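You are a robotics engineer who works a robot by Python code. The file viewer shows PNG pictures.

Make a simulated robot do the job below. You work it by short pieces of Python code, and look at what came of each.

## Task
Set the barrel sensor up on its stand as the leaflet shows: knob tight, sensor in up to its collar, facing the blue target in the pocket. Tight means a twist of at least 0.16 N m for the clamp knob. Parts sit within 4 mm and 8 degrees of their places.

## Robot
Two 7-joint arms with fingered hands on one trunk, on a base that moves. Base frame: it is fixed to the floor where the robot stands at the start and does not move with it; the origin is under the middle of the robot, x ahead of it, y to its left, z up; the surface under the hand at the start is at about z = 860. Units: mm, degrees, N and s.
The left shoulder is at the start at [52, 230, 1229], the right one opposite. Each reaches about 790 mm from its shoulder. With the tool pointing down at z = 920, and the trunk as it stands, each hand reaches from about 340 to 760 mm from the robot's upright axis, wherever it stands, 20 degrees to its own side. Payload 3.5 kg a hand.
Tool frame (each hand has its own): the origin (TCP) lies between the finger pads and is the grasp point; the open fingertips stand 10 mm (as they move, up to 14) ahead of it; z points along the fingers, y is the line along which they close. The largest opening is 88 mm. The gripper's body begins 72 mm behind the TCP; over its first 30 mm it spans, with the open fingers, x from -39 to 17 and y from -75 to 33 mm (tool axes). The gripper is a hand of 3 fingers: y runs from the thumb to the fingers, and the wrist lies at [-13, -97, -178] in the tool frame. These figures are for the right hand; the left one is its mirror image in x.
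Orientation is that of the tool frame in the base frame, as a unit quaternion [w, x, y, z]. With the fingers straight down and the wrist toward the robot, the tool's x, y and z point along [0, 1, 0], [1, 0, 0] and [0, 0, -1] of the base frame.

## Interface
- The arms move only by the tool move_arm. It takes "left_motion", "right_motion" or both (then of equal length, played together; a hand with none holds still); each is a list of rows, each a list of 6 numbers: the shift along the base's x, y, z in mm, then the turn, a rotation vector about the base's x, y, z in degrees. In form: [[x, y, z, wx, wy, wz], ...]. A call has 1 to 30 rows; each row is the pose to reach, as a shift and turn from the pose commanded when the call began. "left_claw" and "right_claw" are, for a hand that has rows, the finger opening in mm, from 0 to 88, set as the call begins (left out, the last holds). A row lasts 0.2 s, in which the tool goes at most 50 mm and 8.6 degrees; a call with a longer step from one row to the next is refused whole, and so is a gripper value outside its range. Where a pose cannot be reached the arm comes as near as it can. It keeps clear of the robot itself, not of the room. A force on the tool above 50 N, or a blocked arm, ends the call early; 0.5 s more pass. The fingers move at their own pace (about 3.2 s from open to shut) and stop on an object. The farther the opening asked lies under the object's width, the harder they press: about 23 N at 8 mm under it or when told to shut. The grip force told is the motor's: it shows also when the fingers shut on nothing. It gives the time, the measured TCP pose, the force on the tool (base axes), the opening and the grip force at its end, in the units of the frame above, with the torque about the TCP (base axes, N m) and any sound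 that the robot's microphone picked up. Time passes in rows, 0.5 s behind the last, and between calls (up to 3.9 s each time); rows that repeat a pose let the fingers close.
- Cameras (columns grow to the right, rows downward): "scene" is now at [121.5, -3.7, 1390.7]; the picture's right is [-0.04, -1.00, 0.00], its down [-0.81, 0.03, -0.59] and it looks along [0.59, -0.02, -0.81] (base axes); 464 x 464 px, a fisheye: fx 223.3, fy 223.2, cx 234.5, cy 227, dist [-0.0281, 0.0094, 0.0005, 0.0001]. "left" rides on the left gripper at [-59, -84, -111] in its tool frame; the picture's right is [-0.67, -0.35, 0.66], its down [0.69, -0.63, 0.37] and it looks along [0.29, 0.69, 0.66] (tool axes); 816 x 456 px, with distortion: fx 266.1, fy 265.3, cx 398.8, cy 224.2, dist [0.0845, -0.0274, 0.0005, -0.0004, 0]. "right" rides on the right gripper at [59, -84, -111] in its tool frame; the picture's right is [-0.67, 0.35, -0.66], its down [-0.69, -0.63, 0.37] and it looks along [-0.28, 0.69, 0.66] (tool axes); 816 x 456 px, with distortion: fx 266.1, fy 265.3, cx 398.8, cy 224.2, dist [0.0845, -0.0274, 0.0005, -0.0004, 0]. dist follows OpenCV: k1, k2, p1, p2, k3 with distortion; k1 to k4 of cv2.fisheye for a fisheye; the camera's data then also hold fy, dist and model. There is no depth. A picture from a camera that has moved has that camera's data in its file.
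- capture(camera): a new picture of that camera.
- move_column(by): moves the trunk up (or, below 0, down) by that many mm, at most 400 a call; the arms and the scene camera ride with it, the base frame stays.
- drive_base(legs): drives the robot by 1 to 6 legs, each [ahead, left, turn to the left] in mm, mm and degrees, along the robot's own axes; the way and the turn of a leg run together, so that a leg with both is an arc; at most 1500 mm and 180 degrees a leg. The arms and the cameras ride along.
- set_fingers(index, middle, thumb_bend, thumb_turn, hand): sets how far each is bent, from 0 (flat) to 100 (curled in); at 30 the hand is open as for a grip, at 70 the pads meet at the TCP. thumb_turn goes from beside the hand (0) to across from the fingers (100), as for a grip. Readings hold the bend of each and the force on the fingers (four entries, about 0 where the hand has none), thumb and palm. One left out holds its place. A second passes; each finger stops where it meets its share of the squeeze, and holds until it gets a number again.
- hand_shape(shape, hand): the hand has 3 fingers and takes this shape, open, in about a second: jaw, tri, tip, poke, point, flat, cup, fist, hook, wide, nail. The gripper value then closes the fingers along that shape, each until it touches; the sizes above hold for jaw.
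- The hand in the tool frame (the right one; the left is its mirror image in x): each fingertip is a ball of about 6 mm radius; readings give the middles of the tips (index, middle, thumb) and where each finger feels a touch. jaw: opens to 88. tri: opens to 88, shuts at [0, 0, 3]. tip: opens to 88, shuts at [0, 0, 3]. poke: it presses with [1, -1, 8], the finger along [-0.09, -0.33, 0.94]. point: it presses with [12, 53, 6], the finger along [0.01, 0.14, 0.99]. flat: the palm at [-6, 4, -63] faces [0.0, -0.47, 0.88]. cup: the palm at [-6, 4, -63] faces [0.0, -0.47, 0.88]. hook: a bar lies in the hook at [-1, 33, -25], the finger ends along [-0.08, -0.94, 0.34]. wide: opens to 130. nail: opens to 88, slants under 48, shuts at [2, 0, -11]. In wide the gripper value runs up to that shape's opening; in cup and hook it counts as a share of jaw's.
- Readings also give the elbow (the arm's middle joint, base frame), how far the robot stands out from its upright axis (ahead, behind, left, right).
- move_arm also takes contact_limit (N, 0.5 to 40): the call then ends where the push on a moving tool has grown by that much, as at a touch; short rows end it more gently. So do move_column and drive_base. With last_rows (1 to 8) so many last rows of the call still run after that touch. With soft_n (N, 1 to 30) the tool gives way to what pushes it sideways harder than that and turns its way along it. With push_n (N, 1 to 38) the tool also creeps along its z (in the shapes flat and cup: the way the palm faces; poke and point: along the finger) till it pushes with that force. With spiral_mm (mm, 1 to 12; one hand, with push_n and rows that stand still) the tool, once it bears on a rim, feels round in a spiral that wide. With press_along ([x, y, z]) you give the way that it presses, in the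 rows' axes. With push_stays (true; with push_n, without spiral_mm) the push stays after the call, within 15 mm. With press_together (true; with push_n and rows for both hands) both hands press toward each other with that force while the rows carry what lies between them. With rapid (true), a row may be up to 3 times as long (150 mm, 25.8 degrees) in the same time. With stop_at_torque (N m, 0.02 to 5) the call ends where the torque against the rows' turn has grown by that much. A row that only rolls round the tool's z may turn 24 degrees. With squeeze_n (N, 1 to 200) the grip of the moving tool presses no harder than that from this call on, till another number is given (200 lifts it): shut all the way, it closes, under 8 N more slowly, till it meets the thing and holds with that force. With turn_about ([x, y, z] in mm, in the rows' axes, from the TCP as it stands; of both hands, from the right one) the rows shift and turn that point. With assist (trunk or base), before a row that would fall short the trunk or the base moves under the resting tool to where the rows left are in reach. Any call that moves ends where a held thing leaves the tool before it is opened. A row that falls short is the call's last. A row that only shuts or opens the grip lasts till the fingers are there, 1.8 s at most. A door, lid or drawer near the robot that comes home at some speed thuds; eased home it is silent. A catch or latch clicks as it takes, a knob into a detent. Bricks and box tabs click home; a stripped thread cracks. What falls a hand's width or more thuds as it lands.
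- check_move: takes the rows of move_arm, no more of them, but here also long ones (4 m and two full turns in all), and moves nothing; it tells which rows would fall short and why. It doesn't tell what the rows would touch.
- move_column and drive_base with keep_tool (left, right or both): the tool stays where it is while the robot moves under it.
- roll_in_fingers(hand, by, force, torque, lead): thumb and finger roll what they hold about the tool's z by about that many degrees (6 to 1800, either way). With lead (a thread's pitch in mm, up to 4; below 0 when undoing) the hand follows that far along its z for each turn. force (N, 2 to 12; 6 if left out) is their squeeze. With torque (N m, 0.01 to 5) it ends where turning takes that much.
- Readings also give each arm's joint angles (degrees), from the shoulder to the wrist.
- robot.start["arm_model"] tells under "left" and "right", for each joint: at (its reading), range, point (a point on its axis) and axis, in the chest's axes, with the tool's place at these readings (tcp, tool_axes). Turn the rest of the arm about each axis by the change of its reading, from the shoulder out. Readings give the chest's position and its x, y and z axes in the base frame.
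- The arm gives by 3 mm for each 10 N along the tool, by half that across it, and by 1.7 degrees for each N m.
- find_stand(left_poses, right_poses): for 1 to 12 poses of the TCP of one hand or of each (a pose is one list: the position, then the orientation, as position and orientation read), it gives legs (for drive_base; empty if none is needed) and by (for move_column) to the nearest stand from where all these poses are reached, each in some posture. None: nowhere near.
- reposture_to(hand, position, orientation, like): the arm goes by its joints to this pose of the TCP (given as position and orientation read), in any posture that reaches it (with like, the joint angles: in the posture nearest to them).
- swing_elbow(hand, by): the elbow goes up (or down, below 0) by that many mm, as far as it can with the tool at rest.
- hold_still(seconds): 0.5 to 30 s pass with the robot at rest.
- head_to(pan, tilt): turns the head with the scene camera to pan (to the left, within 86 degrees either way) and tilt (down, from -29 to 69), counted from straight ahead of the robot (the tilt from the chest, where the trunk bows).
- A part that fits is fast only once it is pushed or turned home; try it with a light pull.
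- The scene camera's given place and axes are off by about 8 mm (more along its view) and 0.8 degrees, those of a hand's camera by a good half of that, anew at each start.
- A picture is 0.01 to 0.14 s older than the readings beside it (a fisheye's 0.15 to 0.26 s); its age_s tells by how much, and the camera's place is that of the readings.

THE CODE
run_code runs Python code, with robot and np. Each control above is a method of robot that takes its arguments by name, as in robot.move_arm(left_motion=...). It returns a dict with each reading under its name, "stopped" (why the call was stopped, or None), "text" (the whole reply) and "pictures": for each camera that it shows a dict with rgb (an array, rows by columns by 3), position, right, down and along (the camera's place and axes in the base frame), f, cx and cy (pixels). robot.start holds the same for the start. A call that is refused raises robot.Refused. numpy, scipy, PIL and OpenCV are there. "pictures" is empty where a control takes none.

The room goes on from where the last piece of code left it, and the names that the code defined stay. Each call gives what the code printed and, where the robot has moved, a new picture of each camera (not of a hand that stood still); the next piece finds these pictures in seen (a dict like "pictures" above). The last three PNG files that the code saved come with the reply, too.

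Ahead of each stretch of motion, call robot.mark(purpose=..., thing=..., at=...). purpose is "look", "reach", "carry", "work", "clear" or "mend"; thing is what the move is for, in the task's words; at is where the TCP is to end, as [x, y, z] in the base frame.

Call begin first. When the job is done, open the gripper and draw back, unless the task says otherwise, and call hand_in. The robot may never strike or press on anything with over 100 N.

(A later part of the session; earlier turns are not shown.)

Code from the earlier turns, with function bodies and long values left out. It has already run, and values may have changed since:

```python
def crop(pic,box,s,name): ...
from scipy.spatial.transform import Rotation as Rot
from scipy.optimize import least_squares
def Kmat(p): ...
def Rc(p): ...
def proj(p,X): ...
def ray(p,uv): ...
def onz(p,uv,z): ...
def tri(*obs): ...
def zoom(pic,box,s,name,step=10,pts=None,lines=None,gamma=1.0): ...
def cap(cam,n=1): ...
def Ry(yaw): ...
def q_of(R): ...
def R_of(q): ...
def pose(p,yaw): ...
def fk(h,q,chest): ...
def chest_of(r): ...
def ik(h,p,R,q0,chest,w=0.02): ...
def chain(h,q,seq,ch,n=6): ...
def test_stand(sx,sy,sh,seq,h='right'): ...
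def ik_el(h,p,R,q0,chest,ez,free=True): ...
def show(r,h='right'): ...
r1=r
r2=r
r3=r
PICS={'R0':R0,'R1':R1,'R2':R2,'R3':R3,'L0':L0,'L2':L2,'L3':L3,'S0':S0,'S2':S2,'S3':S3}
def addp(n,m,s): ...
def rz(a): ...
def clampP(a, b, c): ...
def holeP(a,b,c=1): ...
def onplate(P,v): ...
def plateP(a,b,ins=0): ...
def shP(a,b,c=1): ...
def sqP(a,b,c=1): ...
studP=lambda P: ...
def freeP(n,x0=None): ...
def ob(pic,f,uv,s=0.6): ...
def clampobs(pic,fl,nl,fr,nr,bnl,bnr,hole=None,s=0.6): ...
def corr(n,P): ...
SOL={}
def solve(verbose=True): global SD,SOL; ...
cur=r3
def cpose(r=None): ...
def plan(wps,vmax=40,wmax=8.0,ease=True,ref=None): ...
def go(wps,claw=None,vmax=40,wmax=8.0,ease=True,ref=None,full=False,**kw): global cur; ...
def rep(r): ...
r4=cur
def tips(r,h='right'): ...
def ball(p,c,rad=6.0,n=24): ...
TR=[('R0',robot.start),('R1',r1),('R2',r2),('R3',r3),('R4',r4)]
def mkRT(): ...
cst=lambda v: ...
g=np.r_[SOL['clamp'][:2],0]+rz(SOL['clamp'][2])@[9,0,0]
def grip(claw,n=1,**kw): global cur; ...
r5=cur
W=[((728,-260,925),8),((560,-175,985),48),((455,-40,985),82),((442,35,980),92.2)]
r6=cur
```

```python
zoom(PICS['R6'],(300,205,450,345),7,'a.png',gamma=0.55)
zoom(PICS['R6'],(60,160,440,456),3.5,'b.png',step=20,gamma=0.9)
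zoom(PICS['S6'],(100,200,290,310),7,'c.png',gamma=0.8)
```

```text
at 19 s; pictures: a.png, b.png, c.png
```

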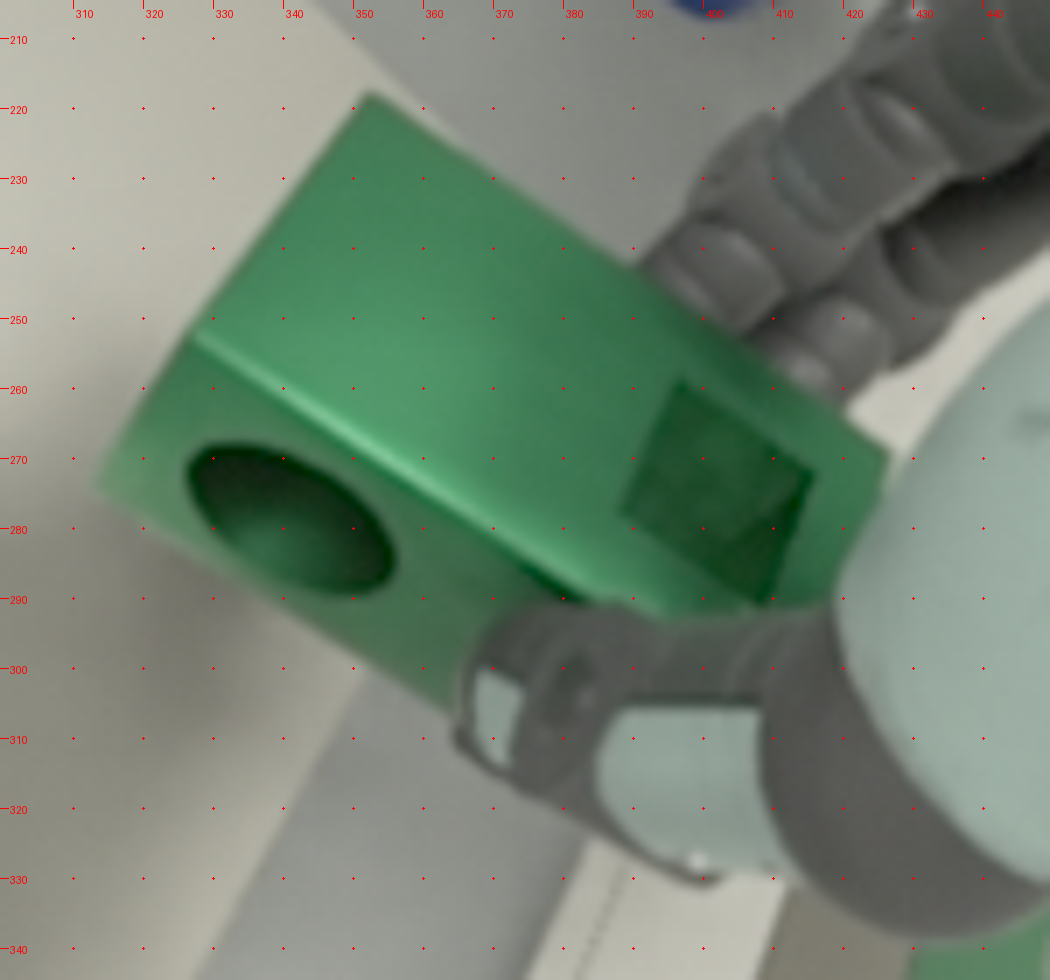

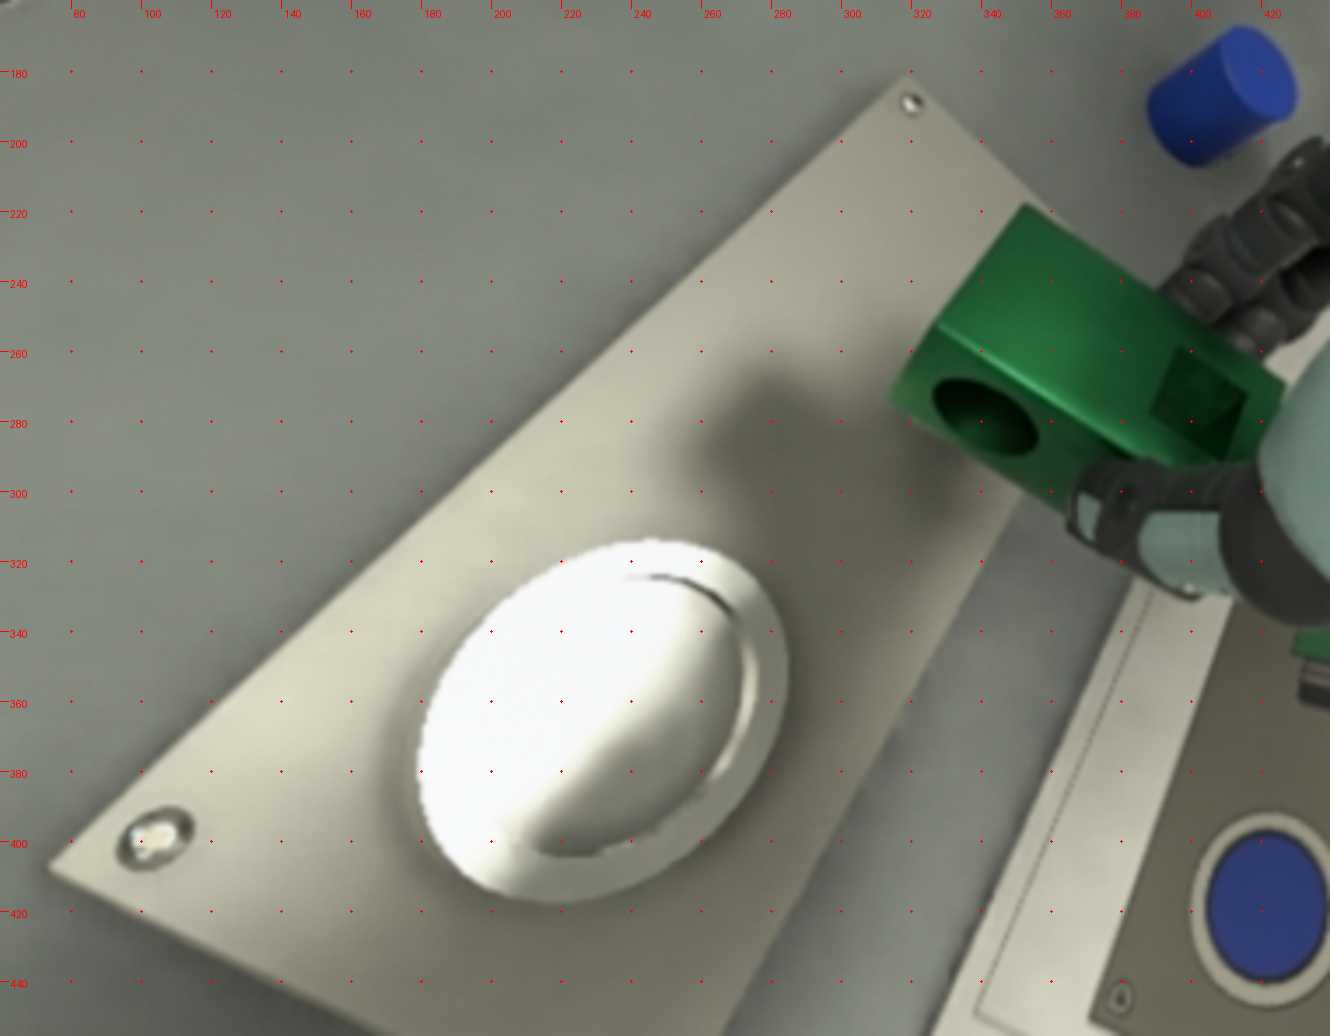

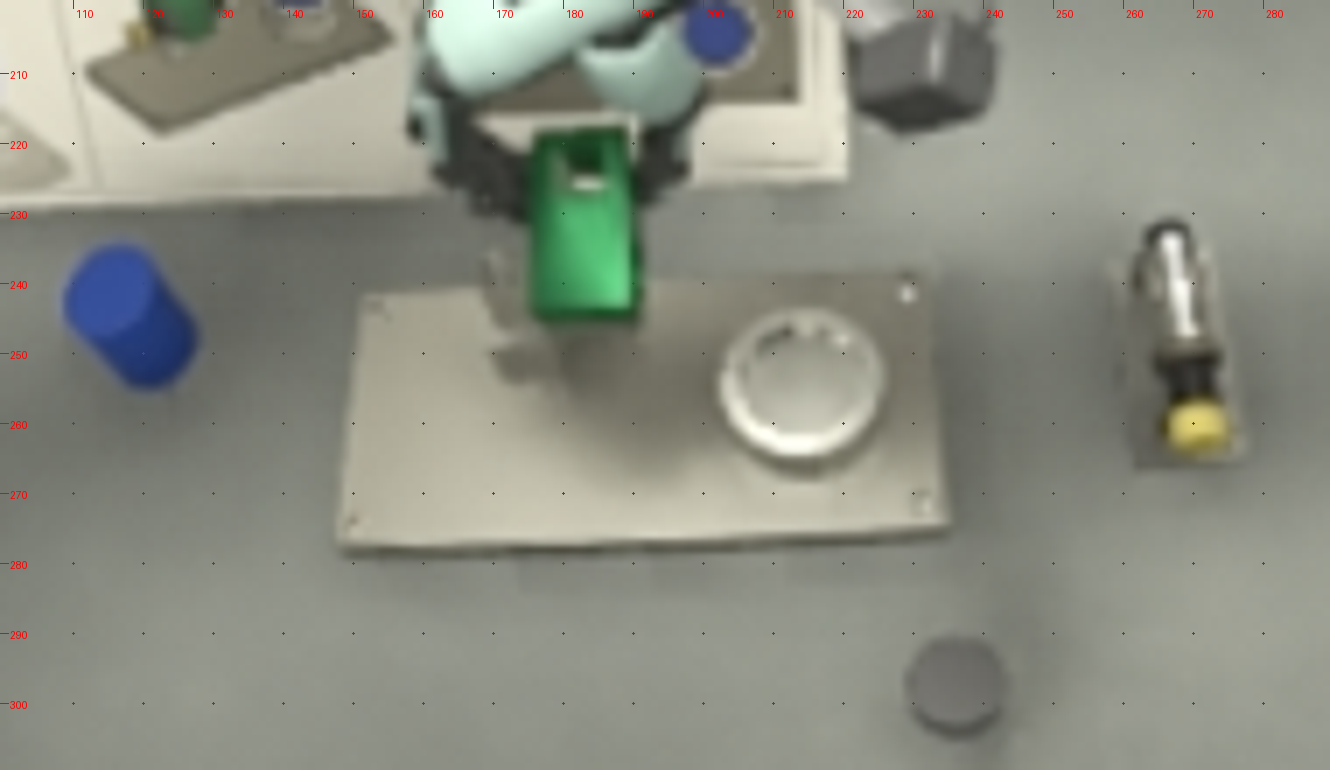

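```python
mkRT()
ob('R6',plateP(-1,-1),(73,407.3),.8); ob('R6',plateP(-1,1),(319,180.3),.8); ob('R6',plateP(-1,-1,1),(104,399.2),.8); ob('R6',plateP(-1,1,1),(320.4,189.2),.8)
ob('S6',plateP(-1,1),(147.6,278),.7); ob('S6',plateP(-1,-1),(235.3,274.6),.7); ob('S6',plateP(1,1),(151,241.7),.7); ob('S6',plateP(1,-1,1),(229.2,241.2),.7); ob('S6',plateP(-1,-1,1),(231.7,271.5),.7)
ob('S6',freeP('pocket_top'),(214,254),.7); ob('S6',freeP('knob_top'),(236.2,296.7),.7); ob('S6',freeP('leaf_bot_right'),(220.7,225.3),.7); ob('S6',studP,(170.2,236.5),1.)
ob('R6',freeP('leaf_top_left'),(686,162),1.5); ob('R6',freeP('leaf_bot_left'),(452,175),1.5)
solve()
def clocal(k):
    L,Wd,H,h,ho,bo=SOL['cdim']
    return {'fl':[-L/2,Wd/2,H],'nl':[-L/2,-Wd/2,H],'fr':[L/2,Wd/2,H],'nr':[L/2,-Wd/2,H],'bnl':[-L/2,-Wd/2,0],'bnr':[L/2,-Wd/2,0],'bfl':[-L/2,Wd/2,0],'bfr':[L/2,Wd/2,0],
     'h1':[ho-h/2,h/2,H],'h2':[ho-h/2,-h/2,H],'h3':[ho+h/2,h/2,H],'h4':[ho+h/2,-h/2,H],'bore':[bo,-Wd/2,H/2]}[k]-np.array([ho,0,0])
Rnom=Rot.from_matrix(np.diag([-1,1,-1.]))
def inhand(d):
    p=corr('RT',SOL); X=np.array([clocal(k) for k in d]); U=np.array(list(d.values()))
    def f(x):
        R=Rot.from_rotvec(np.radians(x[3:]))*Rnom
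        mid=R.apply([-5,0,13])+x[:3]
        return np.r_[(proj(p,R.apply(X)+x[:3])-U).ravel()/0.6,(mid[1]-0.45)/0.3]
    s=least_squares(f,[-5,0,17,0,0,0]); print('hole bottom in tool',s.x[:3],'rot',s.x[3:],'sd',np.sqrt(np.diag(np.linalg.inv(s.jac.T@s.jac))),'res',abs(s.fun).max())
    return s.x[:3],Rot.from_rotvec(np.radians(s.x[3:]))*Rnom
inhand({'fl':(368.7,209),'nl':(342.2,244.2),'bnl':(316.3,260),'h1':(405.6,258.6),'h2':(396.4,278),'h3':(421,275.2),'bore':(348.5,271.2)})
ih=inhand({'fl':(352.2,216.8),'nl':(326.2,252.2),'bnl':(312.8,274),'fr':(427.2,269),'h1':(396.6,258.3),'h2':(387.5,278),'h3':(416.3,272),'h4':(408.5,291.6),'bore':(341,278.7)})
```

```text
cost 51.380365404987906 306
camR [ 0.01 -1.68 -5.62 -0.2   0.19 -0.1 ] +- [0.6  0.67 0.88 0.15 0.13 0.14]
camL [ 0.14  0.26 -1.51  0.33  0.54  0.28] +- [1.53 1.36 1.4  0.17 0.2  0.16]
camS [-1.39 -3.31  2.36  0.12  0.28 -0.36] +- [3.01 3.47 2.42 0.35 0.31 0.22]
tz [862.48] +- [1.39]
clamp [ 732.64 -254.    -85.46] +- [0.86 0.77 0.23]
cdim [ 55.05  29.25  26.65  14.28  14.26 -13.08] +- [0.31 0.26 0.4  0.18 0.18 0.46]
plate [424.55  36.36   2.16] +- [0.86 0.83 0.15]
pdim [ 98.39 207.27  10.66   7.35] +- [0.58 1.17 1.61 0.2 ]
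post [22.16 35.08] +- [0.32 0.37]
podim [23.14 29.16 13.12 56.72 64.55] +- [0.29 0.77 0.34 1.14 1.02]
leaf_bot_right [520.39 -35.97 867.4 ] +- [0.99 0.76 2.31]
leaf_top_right [ 669.91  -32.66 1125.62] +- [1.7  0.77 1.25]
leaf_top_left [ 661.21  379.18 1126.31] +- [2.77 2.92 1.78]
leaf_bot_left [514.31 378.96 867.7 ] +- [2.04 3.35 4.02]
pocket_top [420.55 -22.89 897.93] +- [1.25 1.25 3.78]
knob_top [323.85 -70.43 879.7 ] +- [0.82 1.01 3.97]
R0 rms 0.31 max 0.88 [-0.12  0.01 -0.2  -0.02  0.03 -0.  ]
R1 rms 0.26 max 0.54 [-0.1   0.37 -0.03 -0.11 -0.03 -0.03]
R2 rms 0.22 max 0.37 [-0.1  -0.54  0.05  0.16 -0.02  0.04]
R3 rms 0.31 max 0.78 [ 0.28 -0.1   0.2   0.02  0.08  0.01]
L0 rms 0.31 max 0.94 [-0.21  0.61 -0.51  0.03  0.11  0.02]
L3 rms 0.5 max 1.58 [ 0.28 -0.67  0.49  0.   -0.05  0.  ]
S0 rms 0.35 max 1.27 [-0.01 -0.03  0.08 -0.    0.01 -0.04]
R4 rms 0.55 max 1.82 [ 0.01  0.39 -0.4  -0.05 -0.01  0.02]
L4 rms 0.31 max 0.71 [-0.06  0.05 -0.01  0.   -0.    0.01]
RT rms 1.68 max 3.9 [ 0.01 -0.16  0.16  0.01  0.    0.  ]
R6 rms 0.26 max 0.52 [-0.01  0.45 -0.38 -0.07 -0.02 -0.05]
S6 rms 0.35 max 0.79 [-0.01 -0.01 -0.07  0.01 -0.    0.02]
hole bottom in tool [-5.23  0.31 18.08] rot [ 0.42 -0.21  0.61] sd [0.39 0.36 0.42 0.79 0.71 0.53] res 0.7765847452591856
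hole bottom in tool [-9.3   0.24 20.79] rot [  1.21 -14.5   -0.49] sd [0.32 0.35 0.4  0.76 0.74 0.52] res 1.0384028852899974
at 19 s; pictures: none, as the robot has not moved
```

```python
def tool_for(ih,pw,Rw):
    Rt=Rw*ih[1].inv(); return np.array(pw)-Rt.apply(ih[0]),Rt
Rb=Rot.from_euler('z',2.2,degrees=True)
ih0=(ih[0],Rot.from_rotvec(np.radians([0.5,-14.5,0]))*Rnom)
T=tool_for(ih0,[445.8,71.5,945],Rb); print(T[0])
robot.mark(purpose='carry',thing='green clamp block',at=[float(v) for v in T[0]-[0,0,42]])
go([T],claw=14,vmax=14,wmax=5)
r7=cur; PICS['R7']=cap('right',3); TR.append(('R7',r7)); PICS['S7']=cap('scene',3)
def postlines(P):
    c=[(1,1),(1,-1),(-1,-1),(-1,1),(1,1)]
    return [[f(a,b,k)(P) for a,b in c] for f in (shP,sqP) for k in (0,1)]
zoom(PICS['R7'],(290,205,450,385),7,'a.png',gamma=0.7)
zoom(corr('R7',SOL),(290,205,450,385),7,'b.png',gamma=0.7,lines=postlines(SOL))
zoom(corr('S7',SOL),(140,200,210,270),12,'c.png',gamma=0.8)
```

```text
[442.02  70.92 967.45]
t 20.5 stop: None | pos [441.6, 69.9, 968.8] yaw/tilt [92.32 14.25 -0.06] F [0.1, 0.3, -0.3] T [-0.02, -0.03, -0.01] open 23.8 grip 22.7 q [91.5, 26.1, -75.0, 87.8, 127.3, -62.9, 0.9]
   tips [[4.9, 19.2, 3.1], [-9.9, 18.9, 2.1], [0.1, -17.9, 2.2]] ff [13.8, 6.8, 0.0, 0.0, 20.5, 0.0] Lelbow [300.9, 329.4, 1362.6] Lpos [585.1, 96.3, 1170.3]
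   >> right_touch: [[4.0, 15.8, 3.2], [-9.2, 15.3, 3.3], [0.0, -14.4, 2.6]]
   >> right joints allow a turn about the tool's z of: [90.0, -60.0]
   >> stops so far: 1
at 21 s; pictures: scene, right, a.png, b.png, c.png
```

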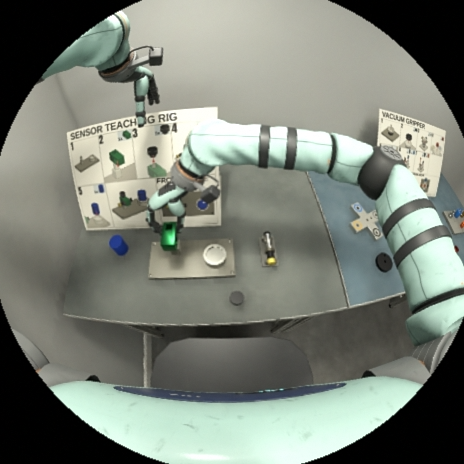

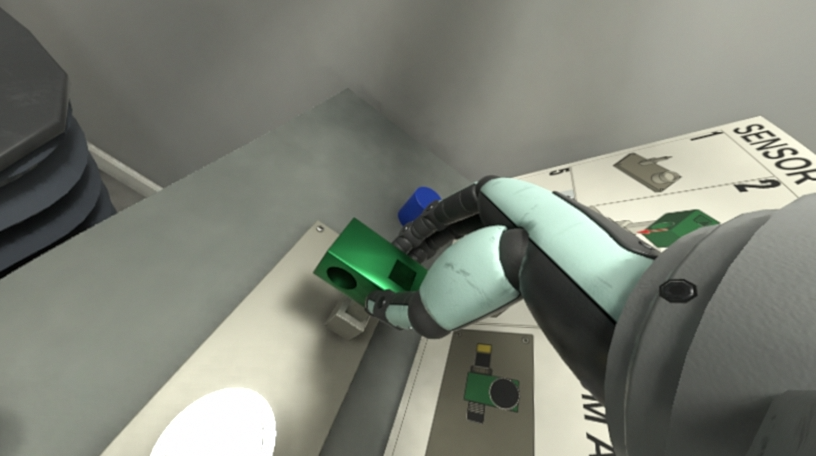

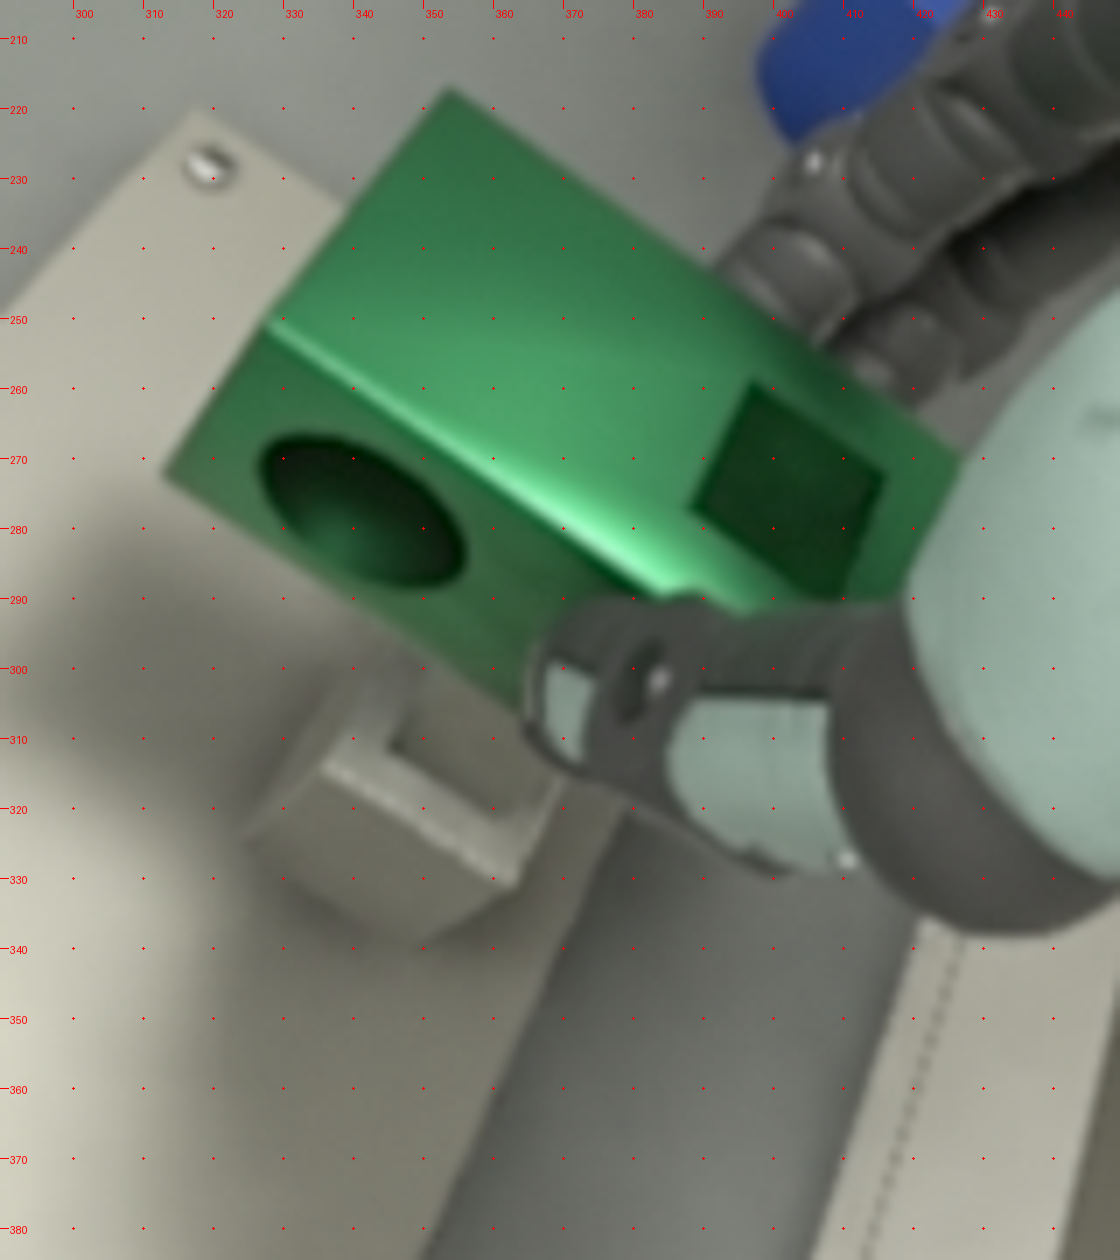

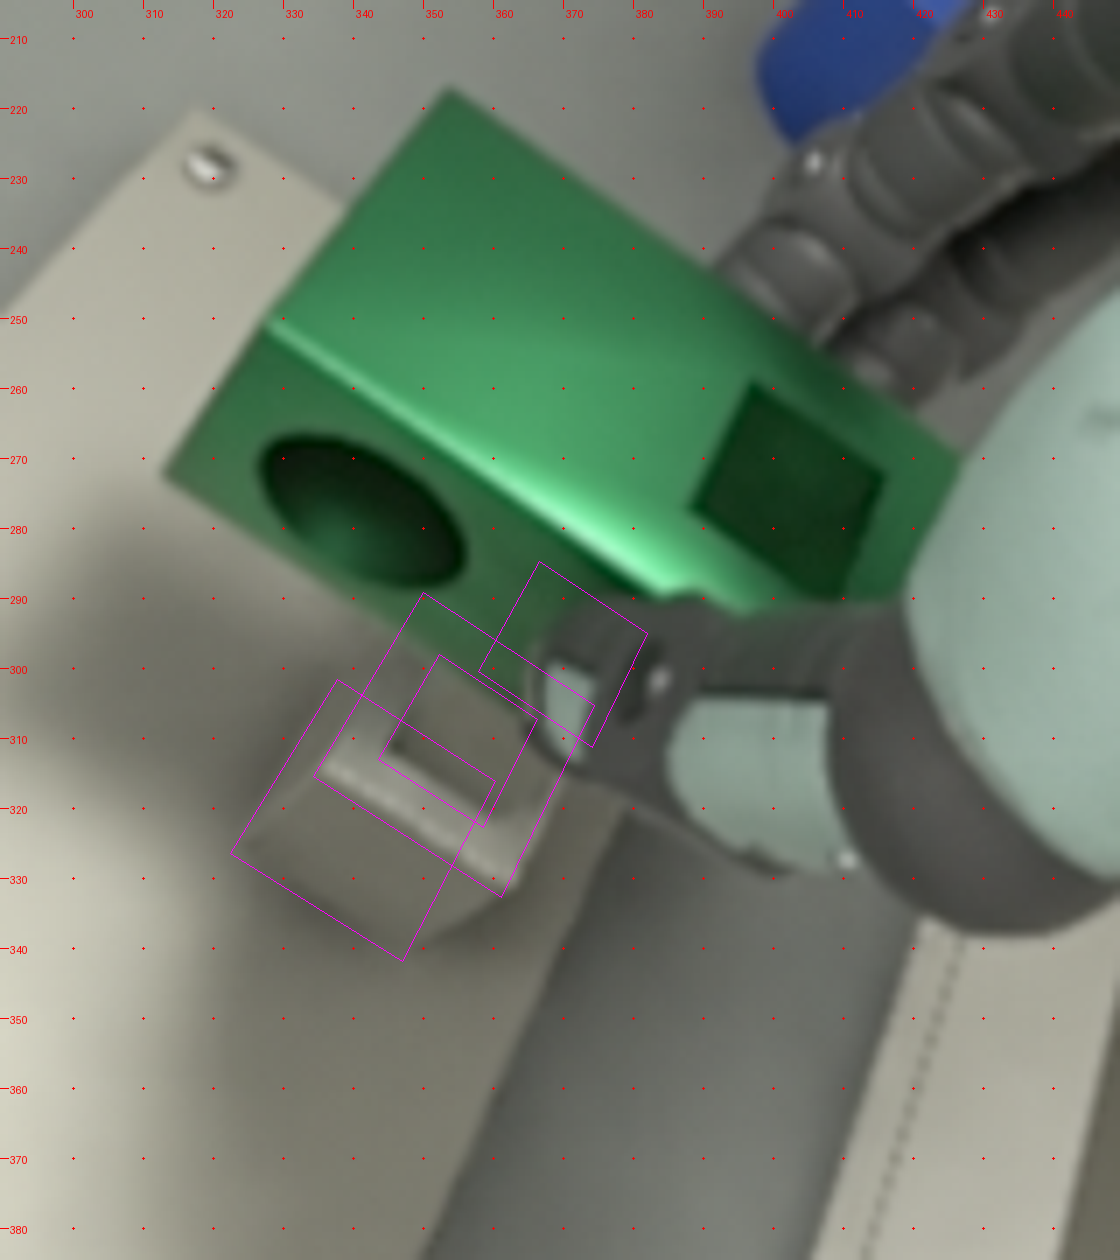

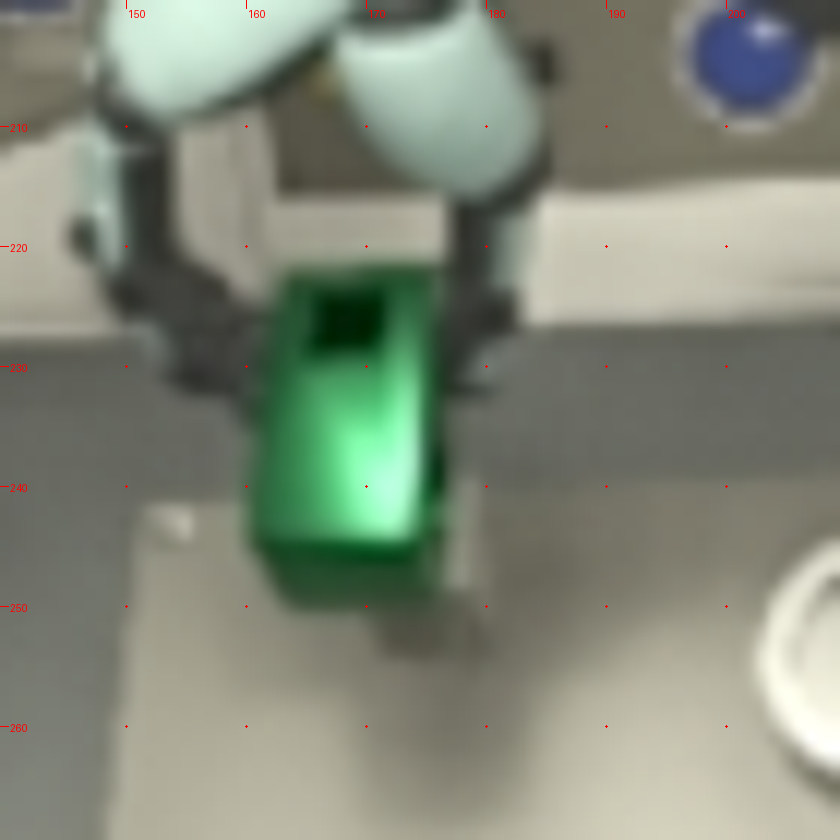

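```python
mkRT()
addp('base',[0,0,0],[1.5,1.5,.15])
PRE={'R0','R1','R2','L0','L2','S0','S2'}
def corr(n,P):
    p=dict(PICS[n]); e=P['cam'+n[0]]+P.get('n'+n,np.zeros(6)); M=Rc(p)
    p['position']=p['position']+M@e[:3]; M=M@Rot.from_rotvec(np.radians(e[3:])).as_matrix()
    if n in PRE and 'base' in P:
        B=rz(P['base'][2]); p['position']=B@p['position']+np.r_[P['base'][:2],0]; M=B@M
    p['right'],p['down'],p['along']=M.T; return p
ob('R7',shP(-1,-1),(335,314.2),.7); ob('R7',shP(1,-1),(363,332),.7); ob('R7',shP(-1,-1,0),(324,324.3),1); ob('R7',shP(1,-1,0),(348.5,339.7),1)
ob('R7',sqP(-1,-1,0),(344.6,311.5),.7); ob('R7',sqP(1,-1,0),(360.3,321.7),.8); ob('R7',plateP(-1,1),(317.5,220),.8); ob('R7',plateP(-1,1,1),(319.5,228.6),.7)
solve()
ih=inhand({'fl':(353.6,216.3),'nl':(327,250.7),'bnl':(312.2,272.2),'fr':(427.3,270),'h1':(397,258.5),'h2':(388,277.2),'h3':(416.2,272.6),'bore':(341.3,277.6)})
def toolpose(n):
    a=corr(n,SOL); b=corr('RT',SOL); R=Rot.from_matrix(Rc(a)@Rc(b).T); return a['position']-R.apply(b['position']),R
tp=toolpose('R7'); print(tp[0],cpose()[0])
print('hole bottom',tp[0]+tp[1].apply(ih[0]),'block euler',(tp[1]*ih[1]).as_euler('xyz',degrees=True),'stud',studP(SOL),'shoulder',shP(0,0)(SOL),sqP(0,0)(SOL))
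```

```text
cost 52.885792106097334 322
camR [-0.36 -1.68 -5.33 -0.21  0.3  -0.02] +- [0.61 0.69 0.81 0.17 0.14 0.13]
camL [-0.28  0.25 -1.18  0.41  0.54  0.34] +- [1.48 1.31 1.32 0.17 0.21 0.15]
camS [-2.07 -2.96  2.44  0.17  0.31 -0.27] +- [3.04 3.46 2.36 0.35 0.32 0.22]
tz [862.37] +- [1.38]
clamp [ 732.65 -253.81  -85.57] +- [0.83 0.75 0.23]
cdim [ 55.04  29.24  26.64  14.29  14.26 -13.06] +- [0.3  0.26 0.4  0.18 0.18 0.46]
plate [424.7   37.31   2.06] +- [0.7  0.8  0.14]
pdim [ 98.48 207.46  10.17   7.35] +- [0.57 1.08 1.48 0.19]
post [22.08 35.31] +- [0.28 0.34]
podim [23.29 29.14 13.25 56.74 64.52] +- [0.27 0.67 0.3  1.11 0.99]
leaf_bot_right [520.53 -35.2  866.88] +- [0.87 0.72 2.21]
leaf_top_right [ 669.85  -32.1  1125.76] +- [1.64 0.75 1.21]
leaf_top_left [ 662.01  380.06 1126.5 ] +- [2.62 2.97 1.71]
leaf_bot_left [515.06 380.14 867.62] +- [1.84 3.33 3.95]
pocket_top [420.44 -21.99 897.59] +- [1.18 1.24 3.71]
knob_top [323.65 -69.39 879.1 ] +- [0.72 0.99 3.89]
base [-1.06  0.94  0.  ] +- [0.74 0.99 0.08]
R0 rms 0.3 max 0.86 [ 0.01  0.01 -0.26 -0.01  0.03  0.  ]
R1 rms 0.26 max 0.62 [ 0.09  0.4   0.03 -0.12  0.03 -0.04]
R2 rms 0.22 max 0.46 [ 0.13 -0.52  0.12  0.15  0.04  0.03]
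R3 rms 0.31 max 0.76 [ 0.09 -0.07  0.1   0.01  0.03  0.01]
L0 rms 0.31 max 0.87 [-0.19  0.34 -0.38  0.07  0.09  0.  ]
L3 rms 0.44 max 1.34 [ 0.22 -0.45  0.37 -0.02 -0.04  0.01]
S0 rms 0.37 max 1.3 [ 0.06 -0.11  0.1   0.03  0.04 -0.03]
R4 rms 0.56 max 1.85 [-0.08  0.36 -0.52 -0.05 -0.02  0.02]
L4 rms 0.36 max 0.87 [-0.04  0.11 -0.02 -0.01  0.    0.03]
RT rms 1.51 max 3.4 [-0.03 -0.18  0.15  0.01 -0.    0.  ]
R6 rms 0.28 max 0.62 [ 0.07  0.31  0.   -0.05 -0.   -0.05]
S6 rms 0.35 max 0.76 [-0.08  0.07 -0.09 -0.02 -0.03  0.02]
R7 rms 0.5 max 1.09 [-0.24  0.13 -0.23 -0.02 -0.05  0.02]
hole bottom in tool [-8.99 -0.03 20.99] rot [  1.88 -13.33   0.48] sd [0.32 0.35 0.41 0.8  0.74 0.53] res 1.105860591291806
[442.78  70.18 968.35] [441.6  69.9 968.8]
hole bottom [446.3   70.46 945.79] block euler [-1.48  0.96  2.06] stud [445.5   73.4  937.06] shoulder [445.5   73.4  901.68] [445.5   73.4  929.28]
at 21 s; pictures: none, as the robot has not moved
```

```python
def rows_go(rows,**kw):
    global cur
    cur=robot.move_arm(right_motion=[[float(v) for v in x] for x in rows],**kw); rep(cur); return cur
off=tp[1].apply(ih[0])
rows_go([[-0.4,1.4,-2,0.4,-0.3,0],[-0.8,2.7,-5,0.8,-0.6,0],[-0.8,2.7,-9,0.8,-0.6,0],[-0.8,2.7,-12.5,0.8,-0.6,0]],turn_about=[float(v) for v in off])
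r8=cur; PICS['R8']=cap('right',3); TR.append(('R8',r8))
zoom(PICS['R8'],(290,205,450,365),7,'a.png',gamma=0.7)
zoom(corr('R8',SOL),(290,205,450,365),7,'b.png',gamma=0.7,lines=postlines(SOL))
```

```text
t 21.6 stop: None | pos [439.8, 72.8, 956.3] yaw/tilt [92.33 13.8   0.76] F [0.4, -0.4, -1.0] T [0.03, 0.0, 0.01] open 23.8 grip 23.6 q [89.9, 25.8, -75.3, 88.2, 125.0, -61.1, 0.2]
   tips [[4.9, 19.2, 3.1], [-9.9, 18.9, 2.1], [0.1, -17.9, 2.2]] ff [13.8, 6.8, 0.0, 0.1, 20.5, 0.0] Lelbow [303.5, 329.9, 1362.8] Lpos [585.2, 96.2, 1170.3]
   >> right_touch: [[4.5, 15.7, 2.6], [-8.9, 15.8, 3.1], [0.7, -14.2, 1.5]]
   >> right joints allow a turn about the tool's z of: [100.0, -70.0]
   >> stops so far: 1
at 22 s; pictures: scene, right, a.png, b.png
```

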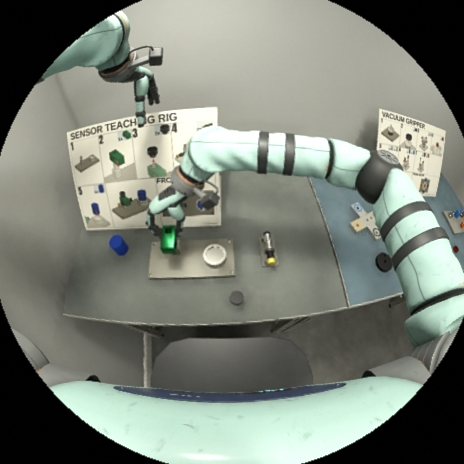

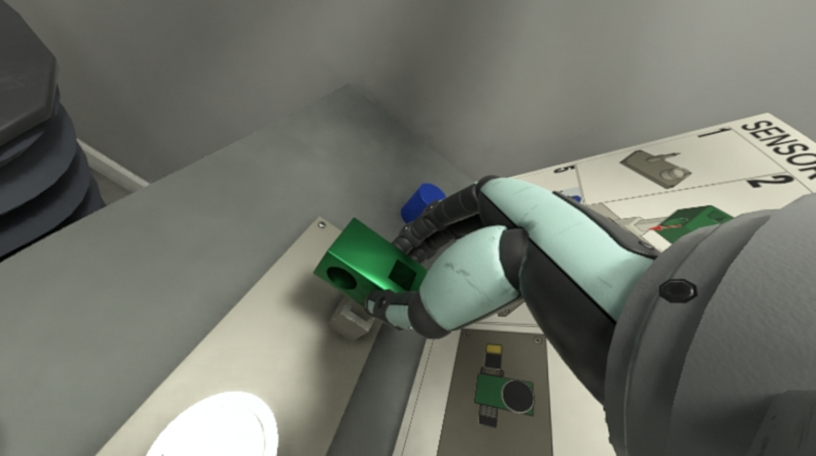

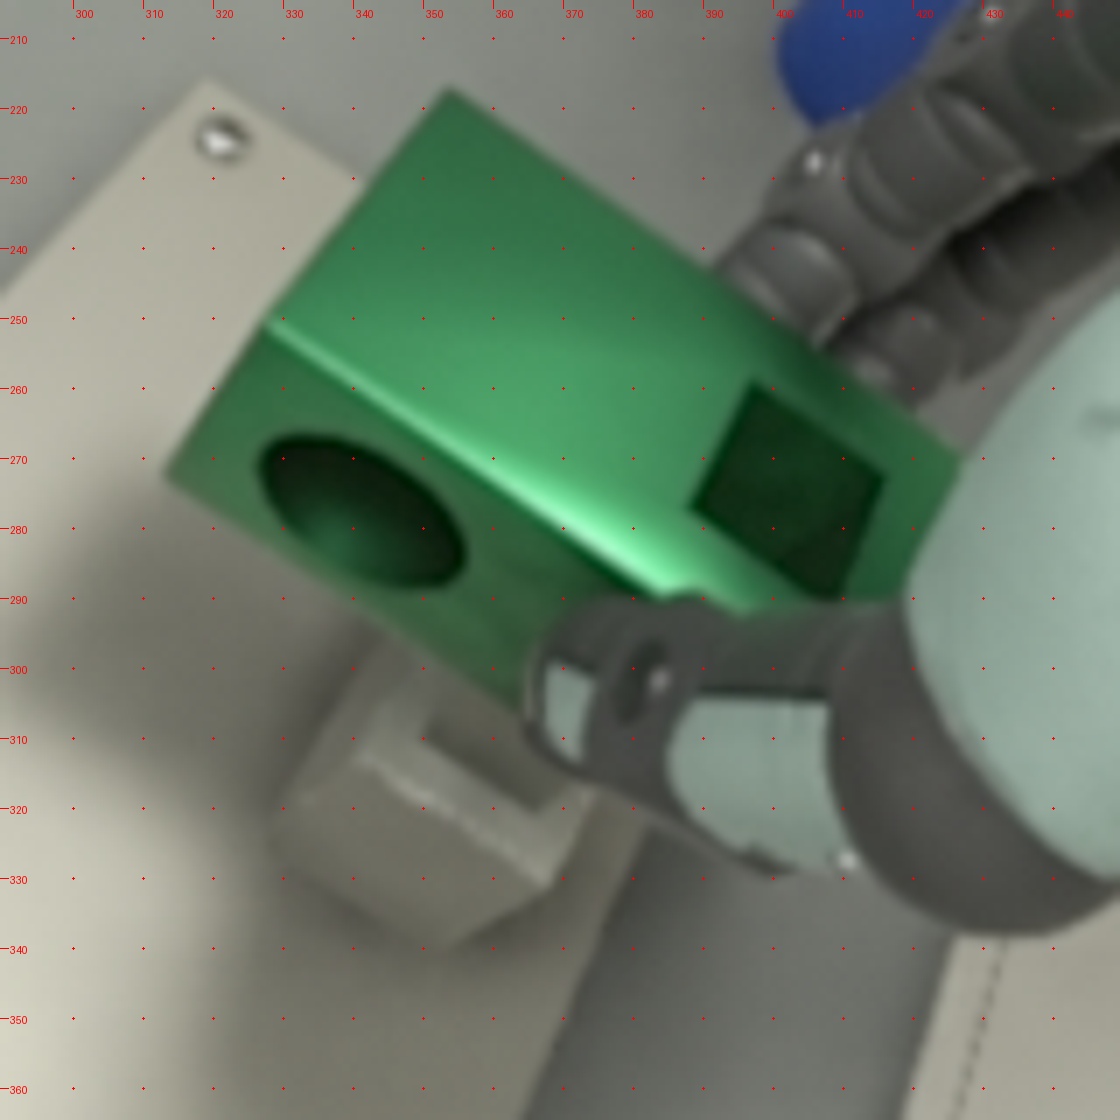

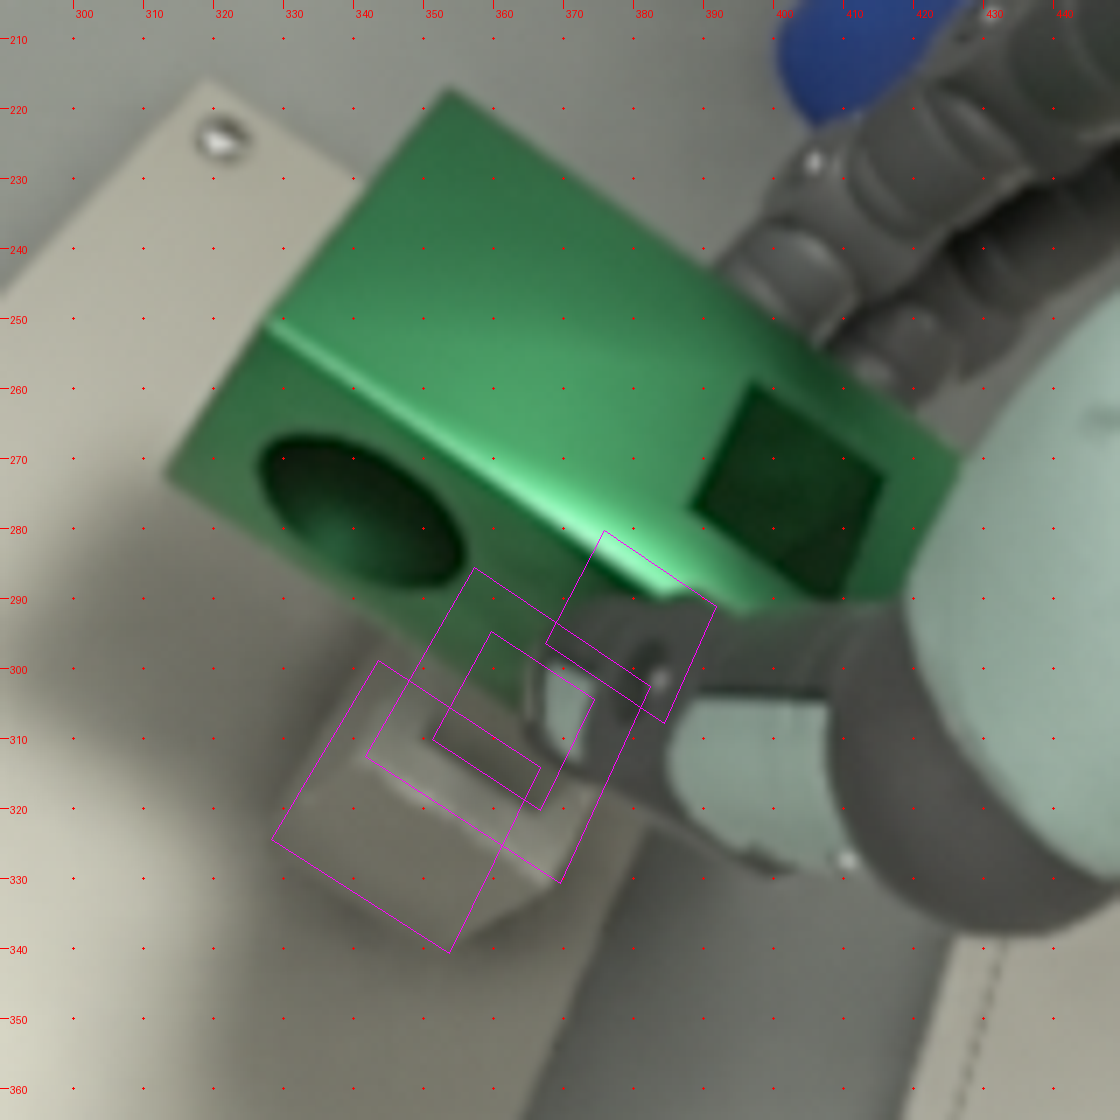

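```python
mkRT()
ob('R8',shP(-1,-1),(340,313),.8); ob('R8',shP(1,-1),(368,331.5),.7); ob('R8',shP(-1,-1,0),(327.5,324),1); ob('R8',shP(1,-1,0),(353,340.5),1)
ob('R8',sqP(-1,-1,0),(349.6,310),.7); ob('R8',sqP(1,-1,0),(365.7,321),.7); ob('R8',plateP(-1,1),(319,215.2),.8); ob('R8',plateP(-1,1,1),(321.2,224.5),.7)
solve(False)
ih=inhand({'fl':(353.6,216.3),'nl':(327,250.7),'bnl':(312.2,272.2),'fr':(427.3,270),'h1':(397,258.5),'h2':(388,277.2),'h3':(416.2,272.6),'bore':(341.3,277.6)})
tp=toolpose('R8'); hb=tp[0]+tp[1].apply(ih[0])
print('hole bottom',hb,'block euler',(tp[1]*ih[1]).as_euler('xyz',degrees=True),'shoulder',shP(0,0)(SOL),sqP(0,0)(SOL))
d=np.clip((sqP(0,0)(SOL)-hb)[:2],-1.5,1.5); print(d)
zs=-np.cumsum([1,1.2,1.2,1.2,1.2,1.2,1.5,2,2.5,3,3,3,2.5,2,1.5,1.2,1.2,1.2,1.2,1.2,1.2])
print(zs)
rows_go([[d[0],d[1],z,0,0,0] for z in zs],contact_limit=3.5)
r9=cur; PICS['R9']=cap('right',3); TR.append(('R9',r9))
zoom(PICS['R9'],(290,195,450,365),7,'a.png',gamma=0.7)
```

```text
hole bottom in tool [-8.99 -0.06 20.93] rot [  1.82 -13.34   0.42] sd [0.32 0.35 0.41 0.8  0.74 0.53] res 1.1626716541350866
hole bottom [444.69  71.82 935.04] block euler [-0.57  0.36  2.03] shoulder [445.24  73.22 901.59] [445.24  73.22 929.33]
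[0.55 1.4 ]
[ -1.   -2.2  -3.4  -4.6  -5.8  -7.   -8.5 -10.5 -13.  -16.  -19.  -22.
 -24.5 -26.5 -28.  -29.2 -30.4 -31.6 -32.8 -34.  -35.2]
t 26.0 stop: stopped in row 19 (right hand): the force on the tool changed by as much as was asked; the commanded pose now lies on the row's line, as far along as the tool got | pos [439.6, 73.1, 924.2] yaw/tilt [92.33 13.8   0.76] F [-0.3, -0.1, -0.6] T [0.01, 0.01, -0.01] open 23.1 grip 23.0 q [87.4, 24.3, -77.4, 86.4, 122.8, -58.4, -2.7]
   tips [[5.3, 17.9, 2.7], [-9.9, 18.9, 2.1], [0.1, -17.9, 2.2]] ff [14.5, 7.3, 0.0, 0.0, 21.7, 0.0] Lelbow [303.5, 329.9, 1362.8] Lpos [585.0, 96.2, 1170.3]
   >> right_touch: [[4.9, 14.8, 3.5], [-9.5, 15.2, 3.4], [0.9, -15.5, 1.2]]
   >> right joints allow a turn about the tool's z of: [100.0, -70.0]
   >> stops so far: 1
   >> stopped in row 19 (right hand): the force on the tool changed by as much as was asked; the commanded pose now lies on the row's line, as far along as the tool got
at 26 s; pictures: scene, right, a.png
```

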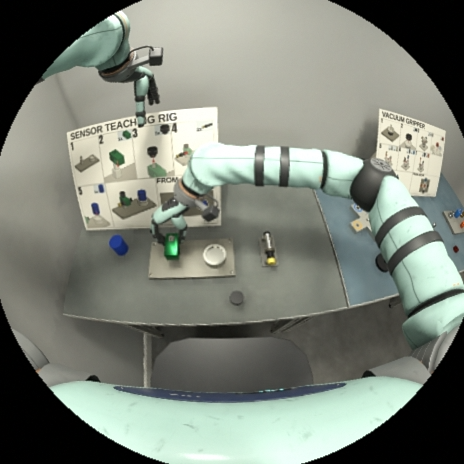

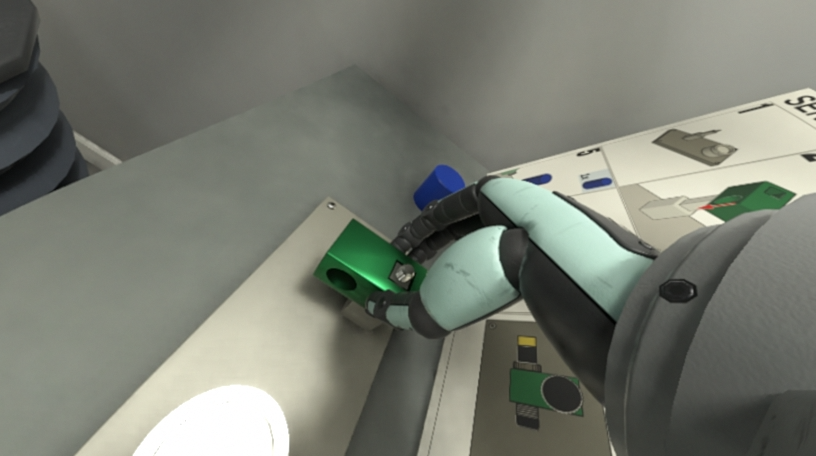

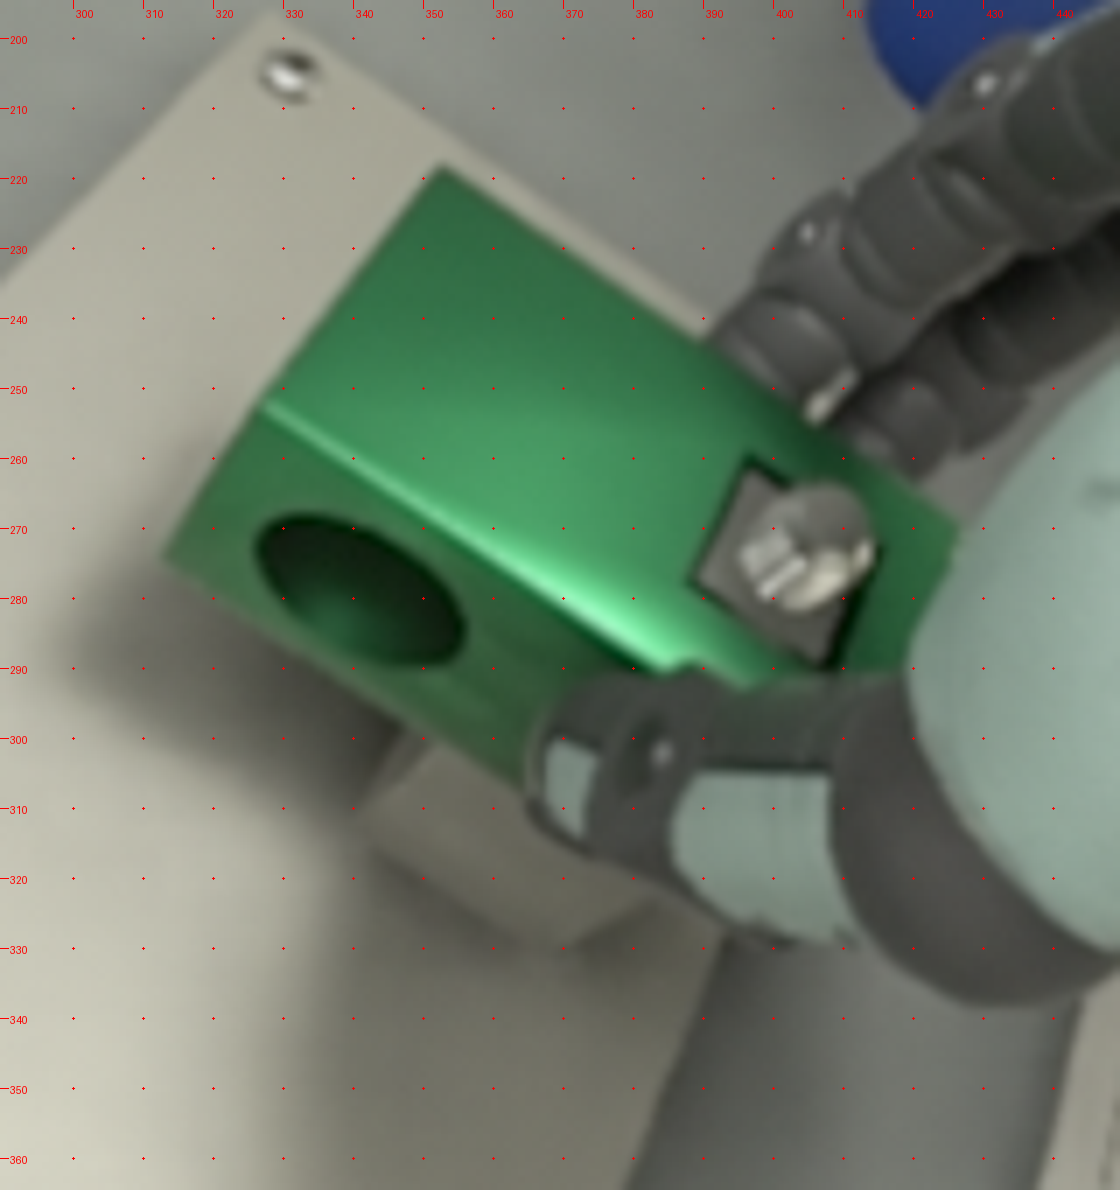

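```python
robot.mark(purpose='clear',thing='green clamp block',at=[436,73,960])
grip(50,1)
robot.mark(purpose='reach',thing='clamp knob',at=[324,-69,880])
Rt=cpose()[1]
W=[((433,72,958),Rot.from_euler('y',-3,degrees=True)*Rt),((375,0,962),100),((326,-66,925),105)]
print(robot.check_move(right_motion=plan(W+[((324,-69,876),105)],vmax=30))['text'])
go(W,vmax=30)
r10=cur; PICS['R10']=cap('right',3); TR.append(('R10',r10)); PICS['S10']=cap('scene',3)
zoom(PICS['R10'],(290,230,420,360),8,'a.png',gamma=0.6)
```

```text
t 27.4 stop: None | pos [441.7, 73.5, 925.2] yaw/tilt [92.33 13.8   0.76] F [0.3, 0.1, -0.8] T [0.0, 0.02, -0.01] open 48.2 grip 0.1 q [87.3, 24.2, -77.4, 86.1, 123.0, -58.5, -3.0]
   tips [[4.8, 30.8, 3.4], [-9.7, 29.9, 3.9], [0.1, -32.0, 3.4]] ff [0.0, 0.1, 0.0, 0.0, 0.0, 0.0] Lelbow [303.5, 329.9, 1362.8] Lpos [585.0, 96.2, 1170.4]
   >> left_mean force: [-0.14, 0.23, -0.15]
   >> right_mean force: [-0.38, 0.23, 0.31]
   >> right joints allow a turn about the tool's z of: [100.0, -70.0]
   >> stops so far: 1
every row is in reach
right fingertips at the last pose, as now bent (base frame): [[311.0, -42.0, 873.0], [324.0, -38.0, 873.0], [331.0, -100.0, 873.0]]
t 31.1 stop: None | pos [323.9, -66.3, 924.5] yaw/tilt [104.93  -0.11   0.01] F [0.3, 0.5, -0.7] T [-0.03, 0.0, 0.01] open 48.9 grip 0.0 q [83.2, 51.8, -82.1, 133.7, 96.4, -51.4, 6.6]
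   tips [[4.8, 30.8, 3.4], [-9.7, 29.9, 3.9], [0.1, -32.0, 3.4]] ff [0.1, 0.1, 0.0, 0.0, 0.0, 0.0] Lelbow [303.2, 329.9, 1363.3] Lpos [585.5, 96.3, 1171.2]
   >> right joints allow a turn about the tool's z of: [30.0, -260.0]
   >> stops so far: 1
at 31 s; pictures: scene, right, a.png
```

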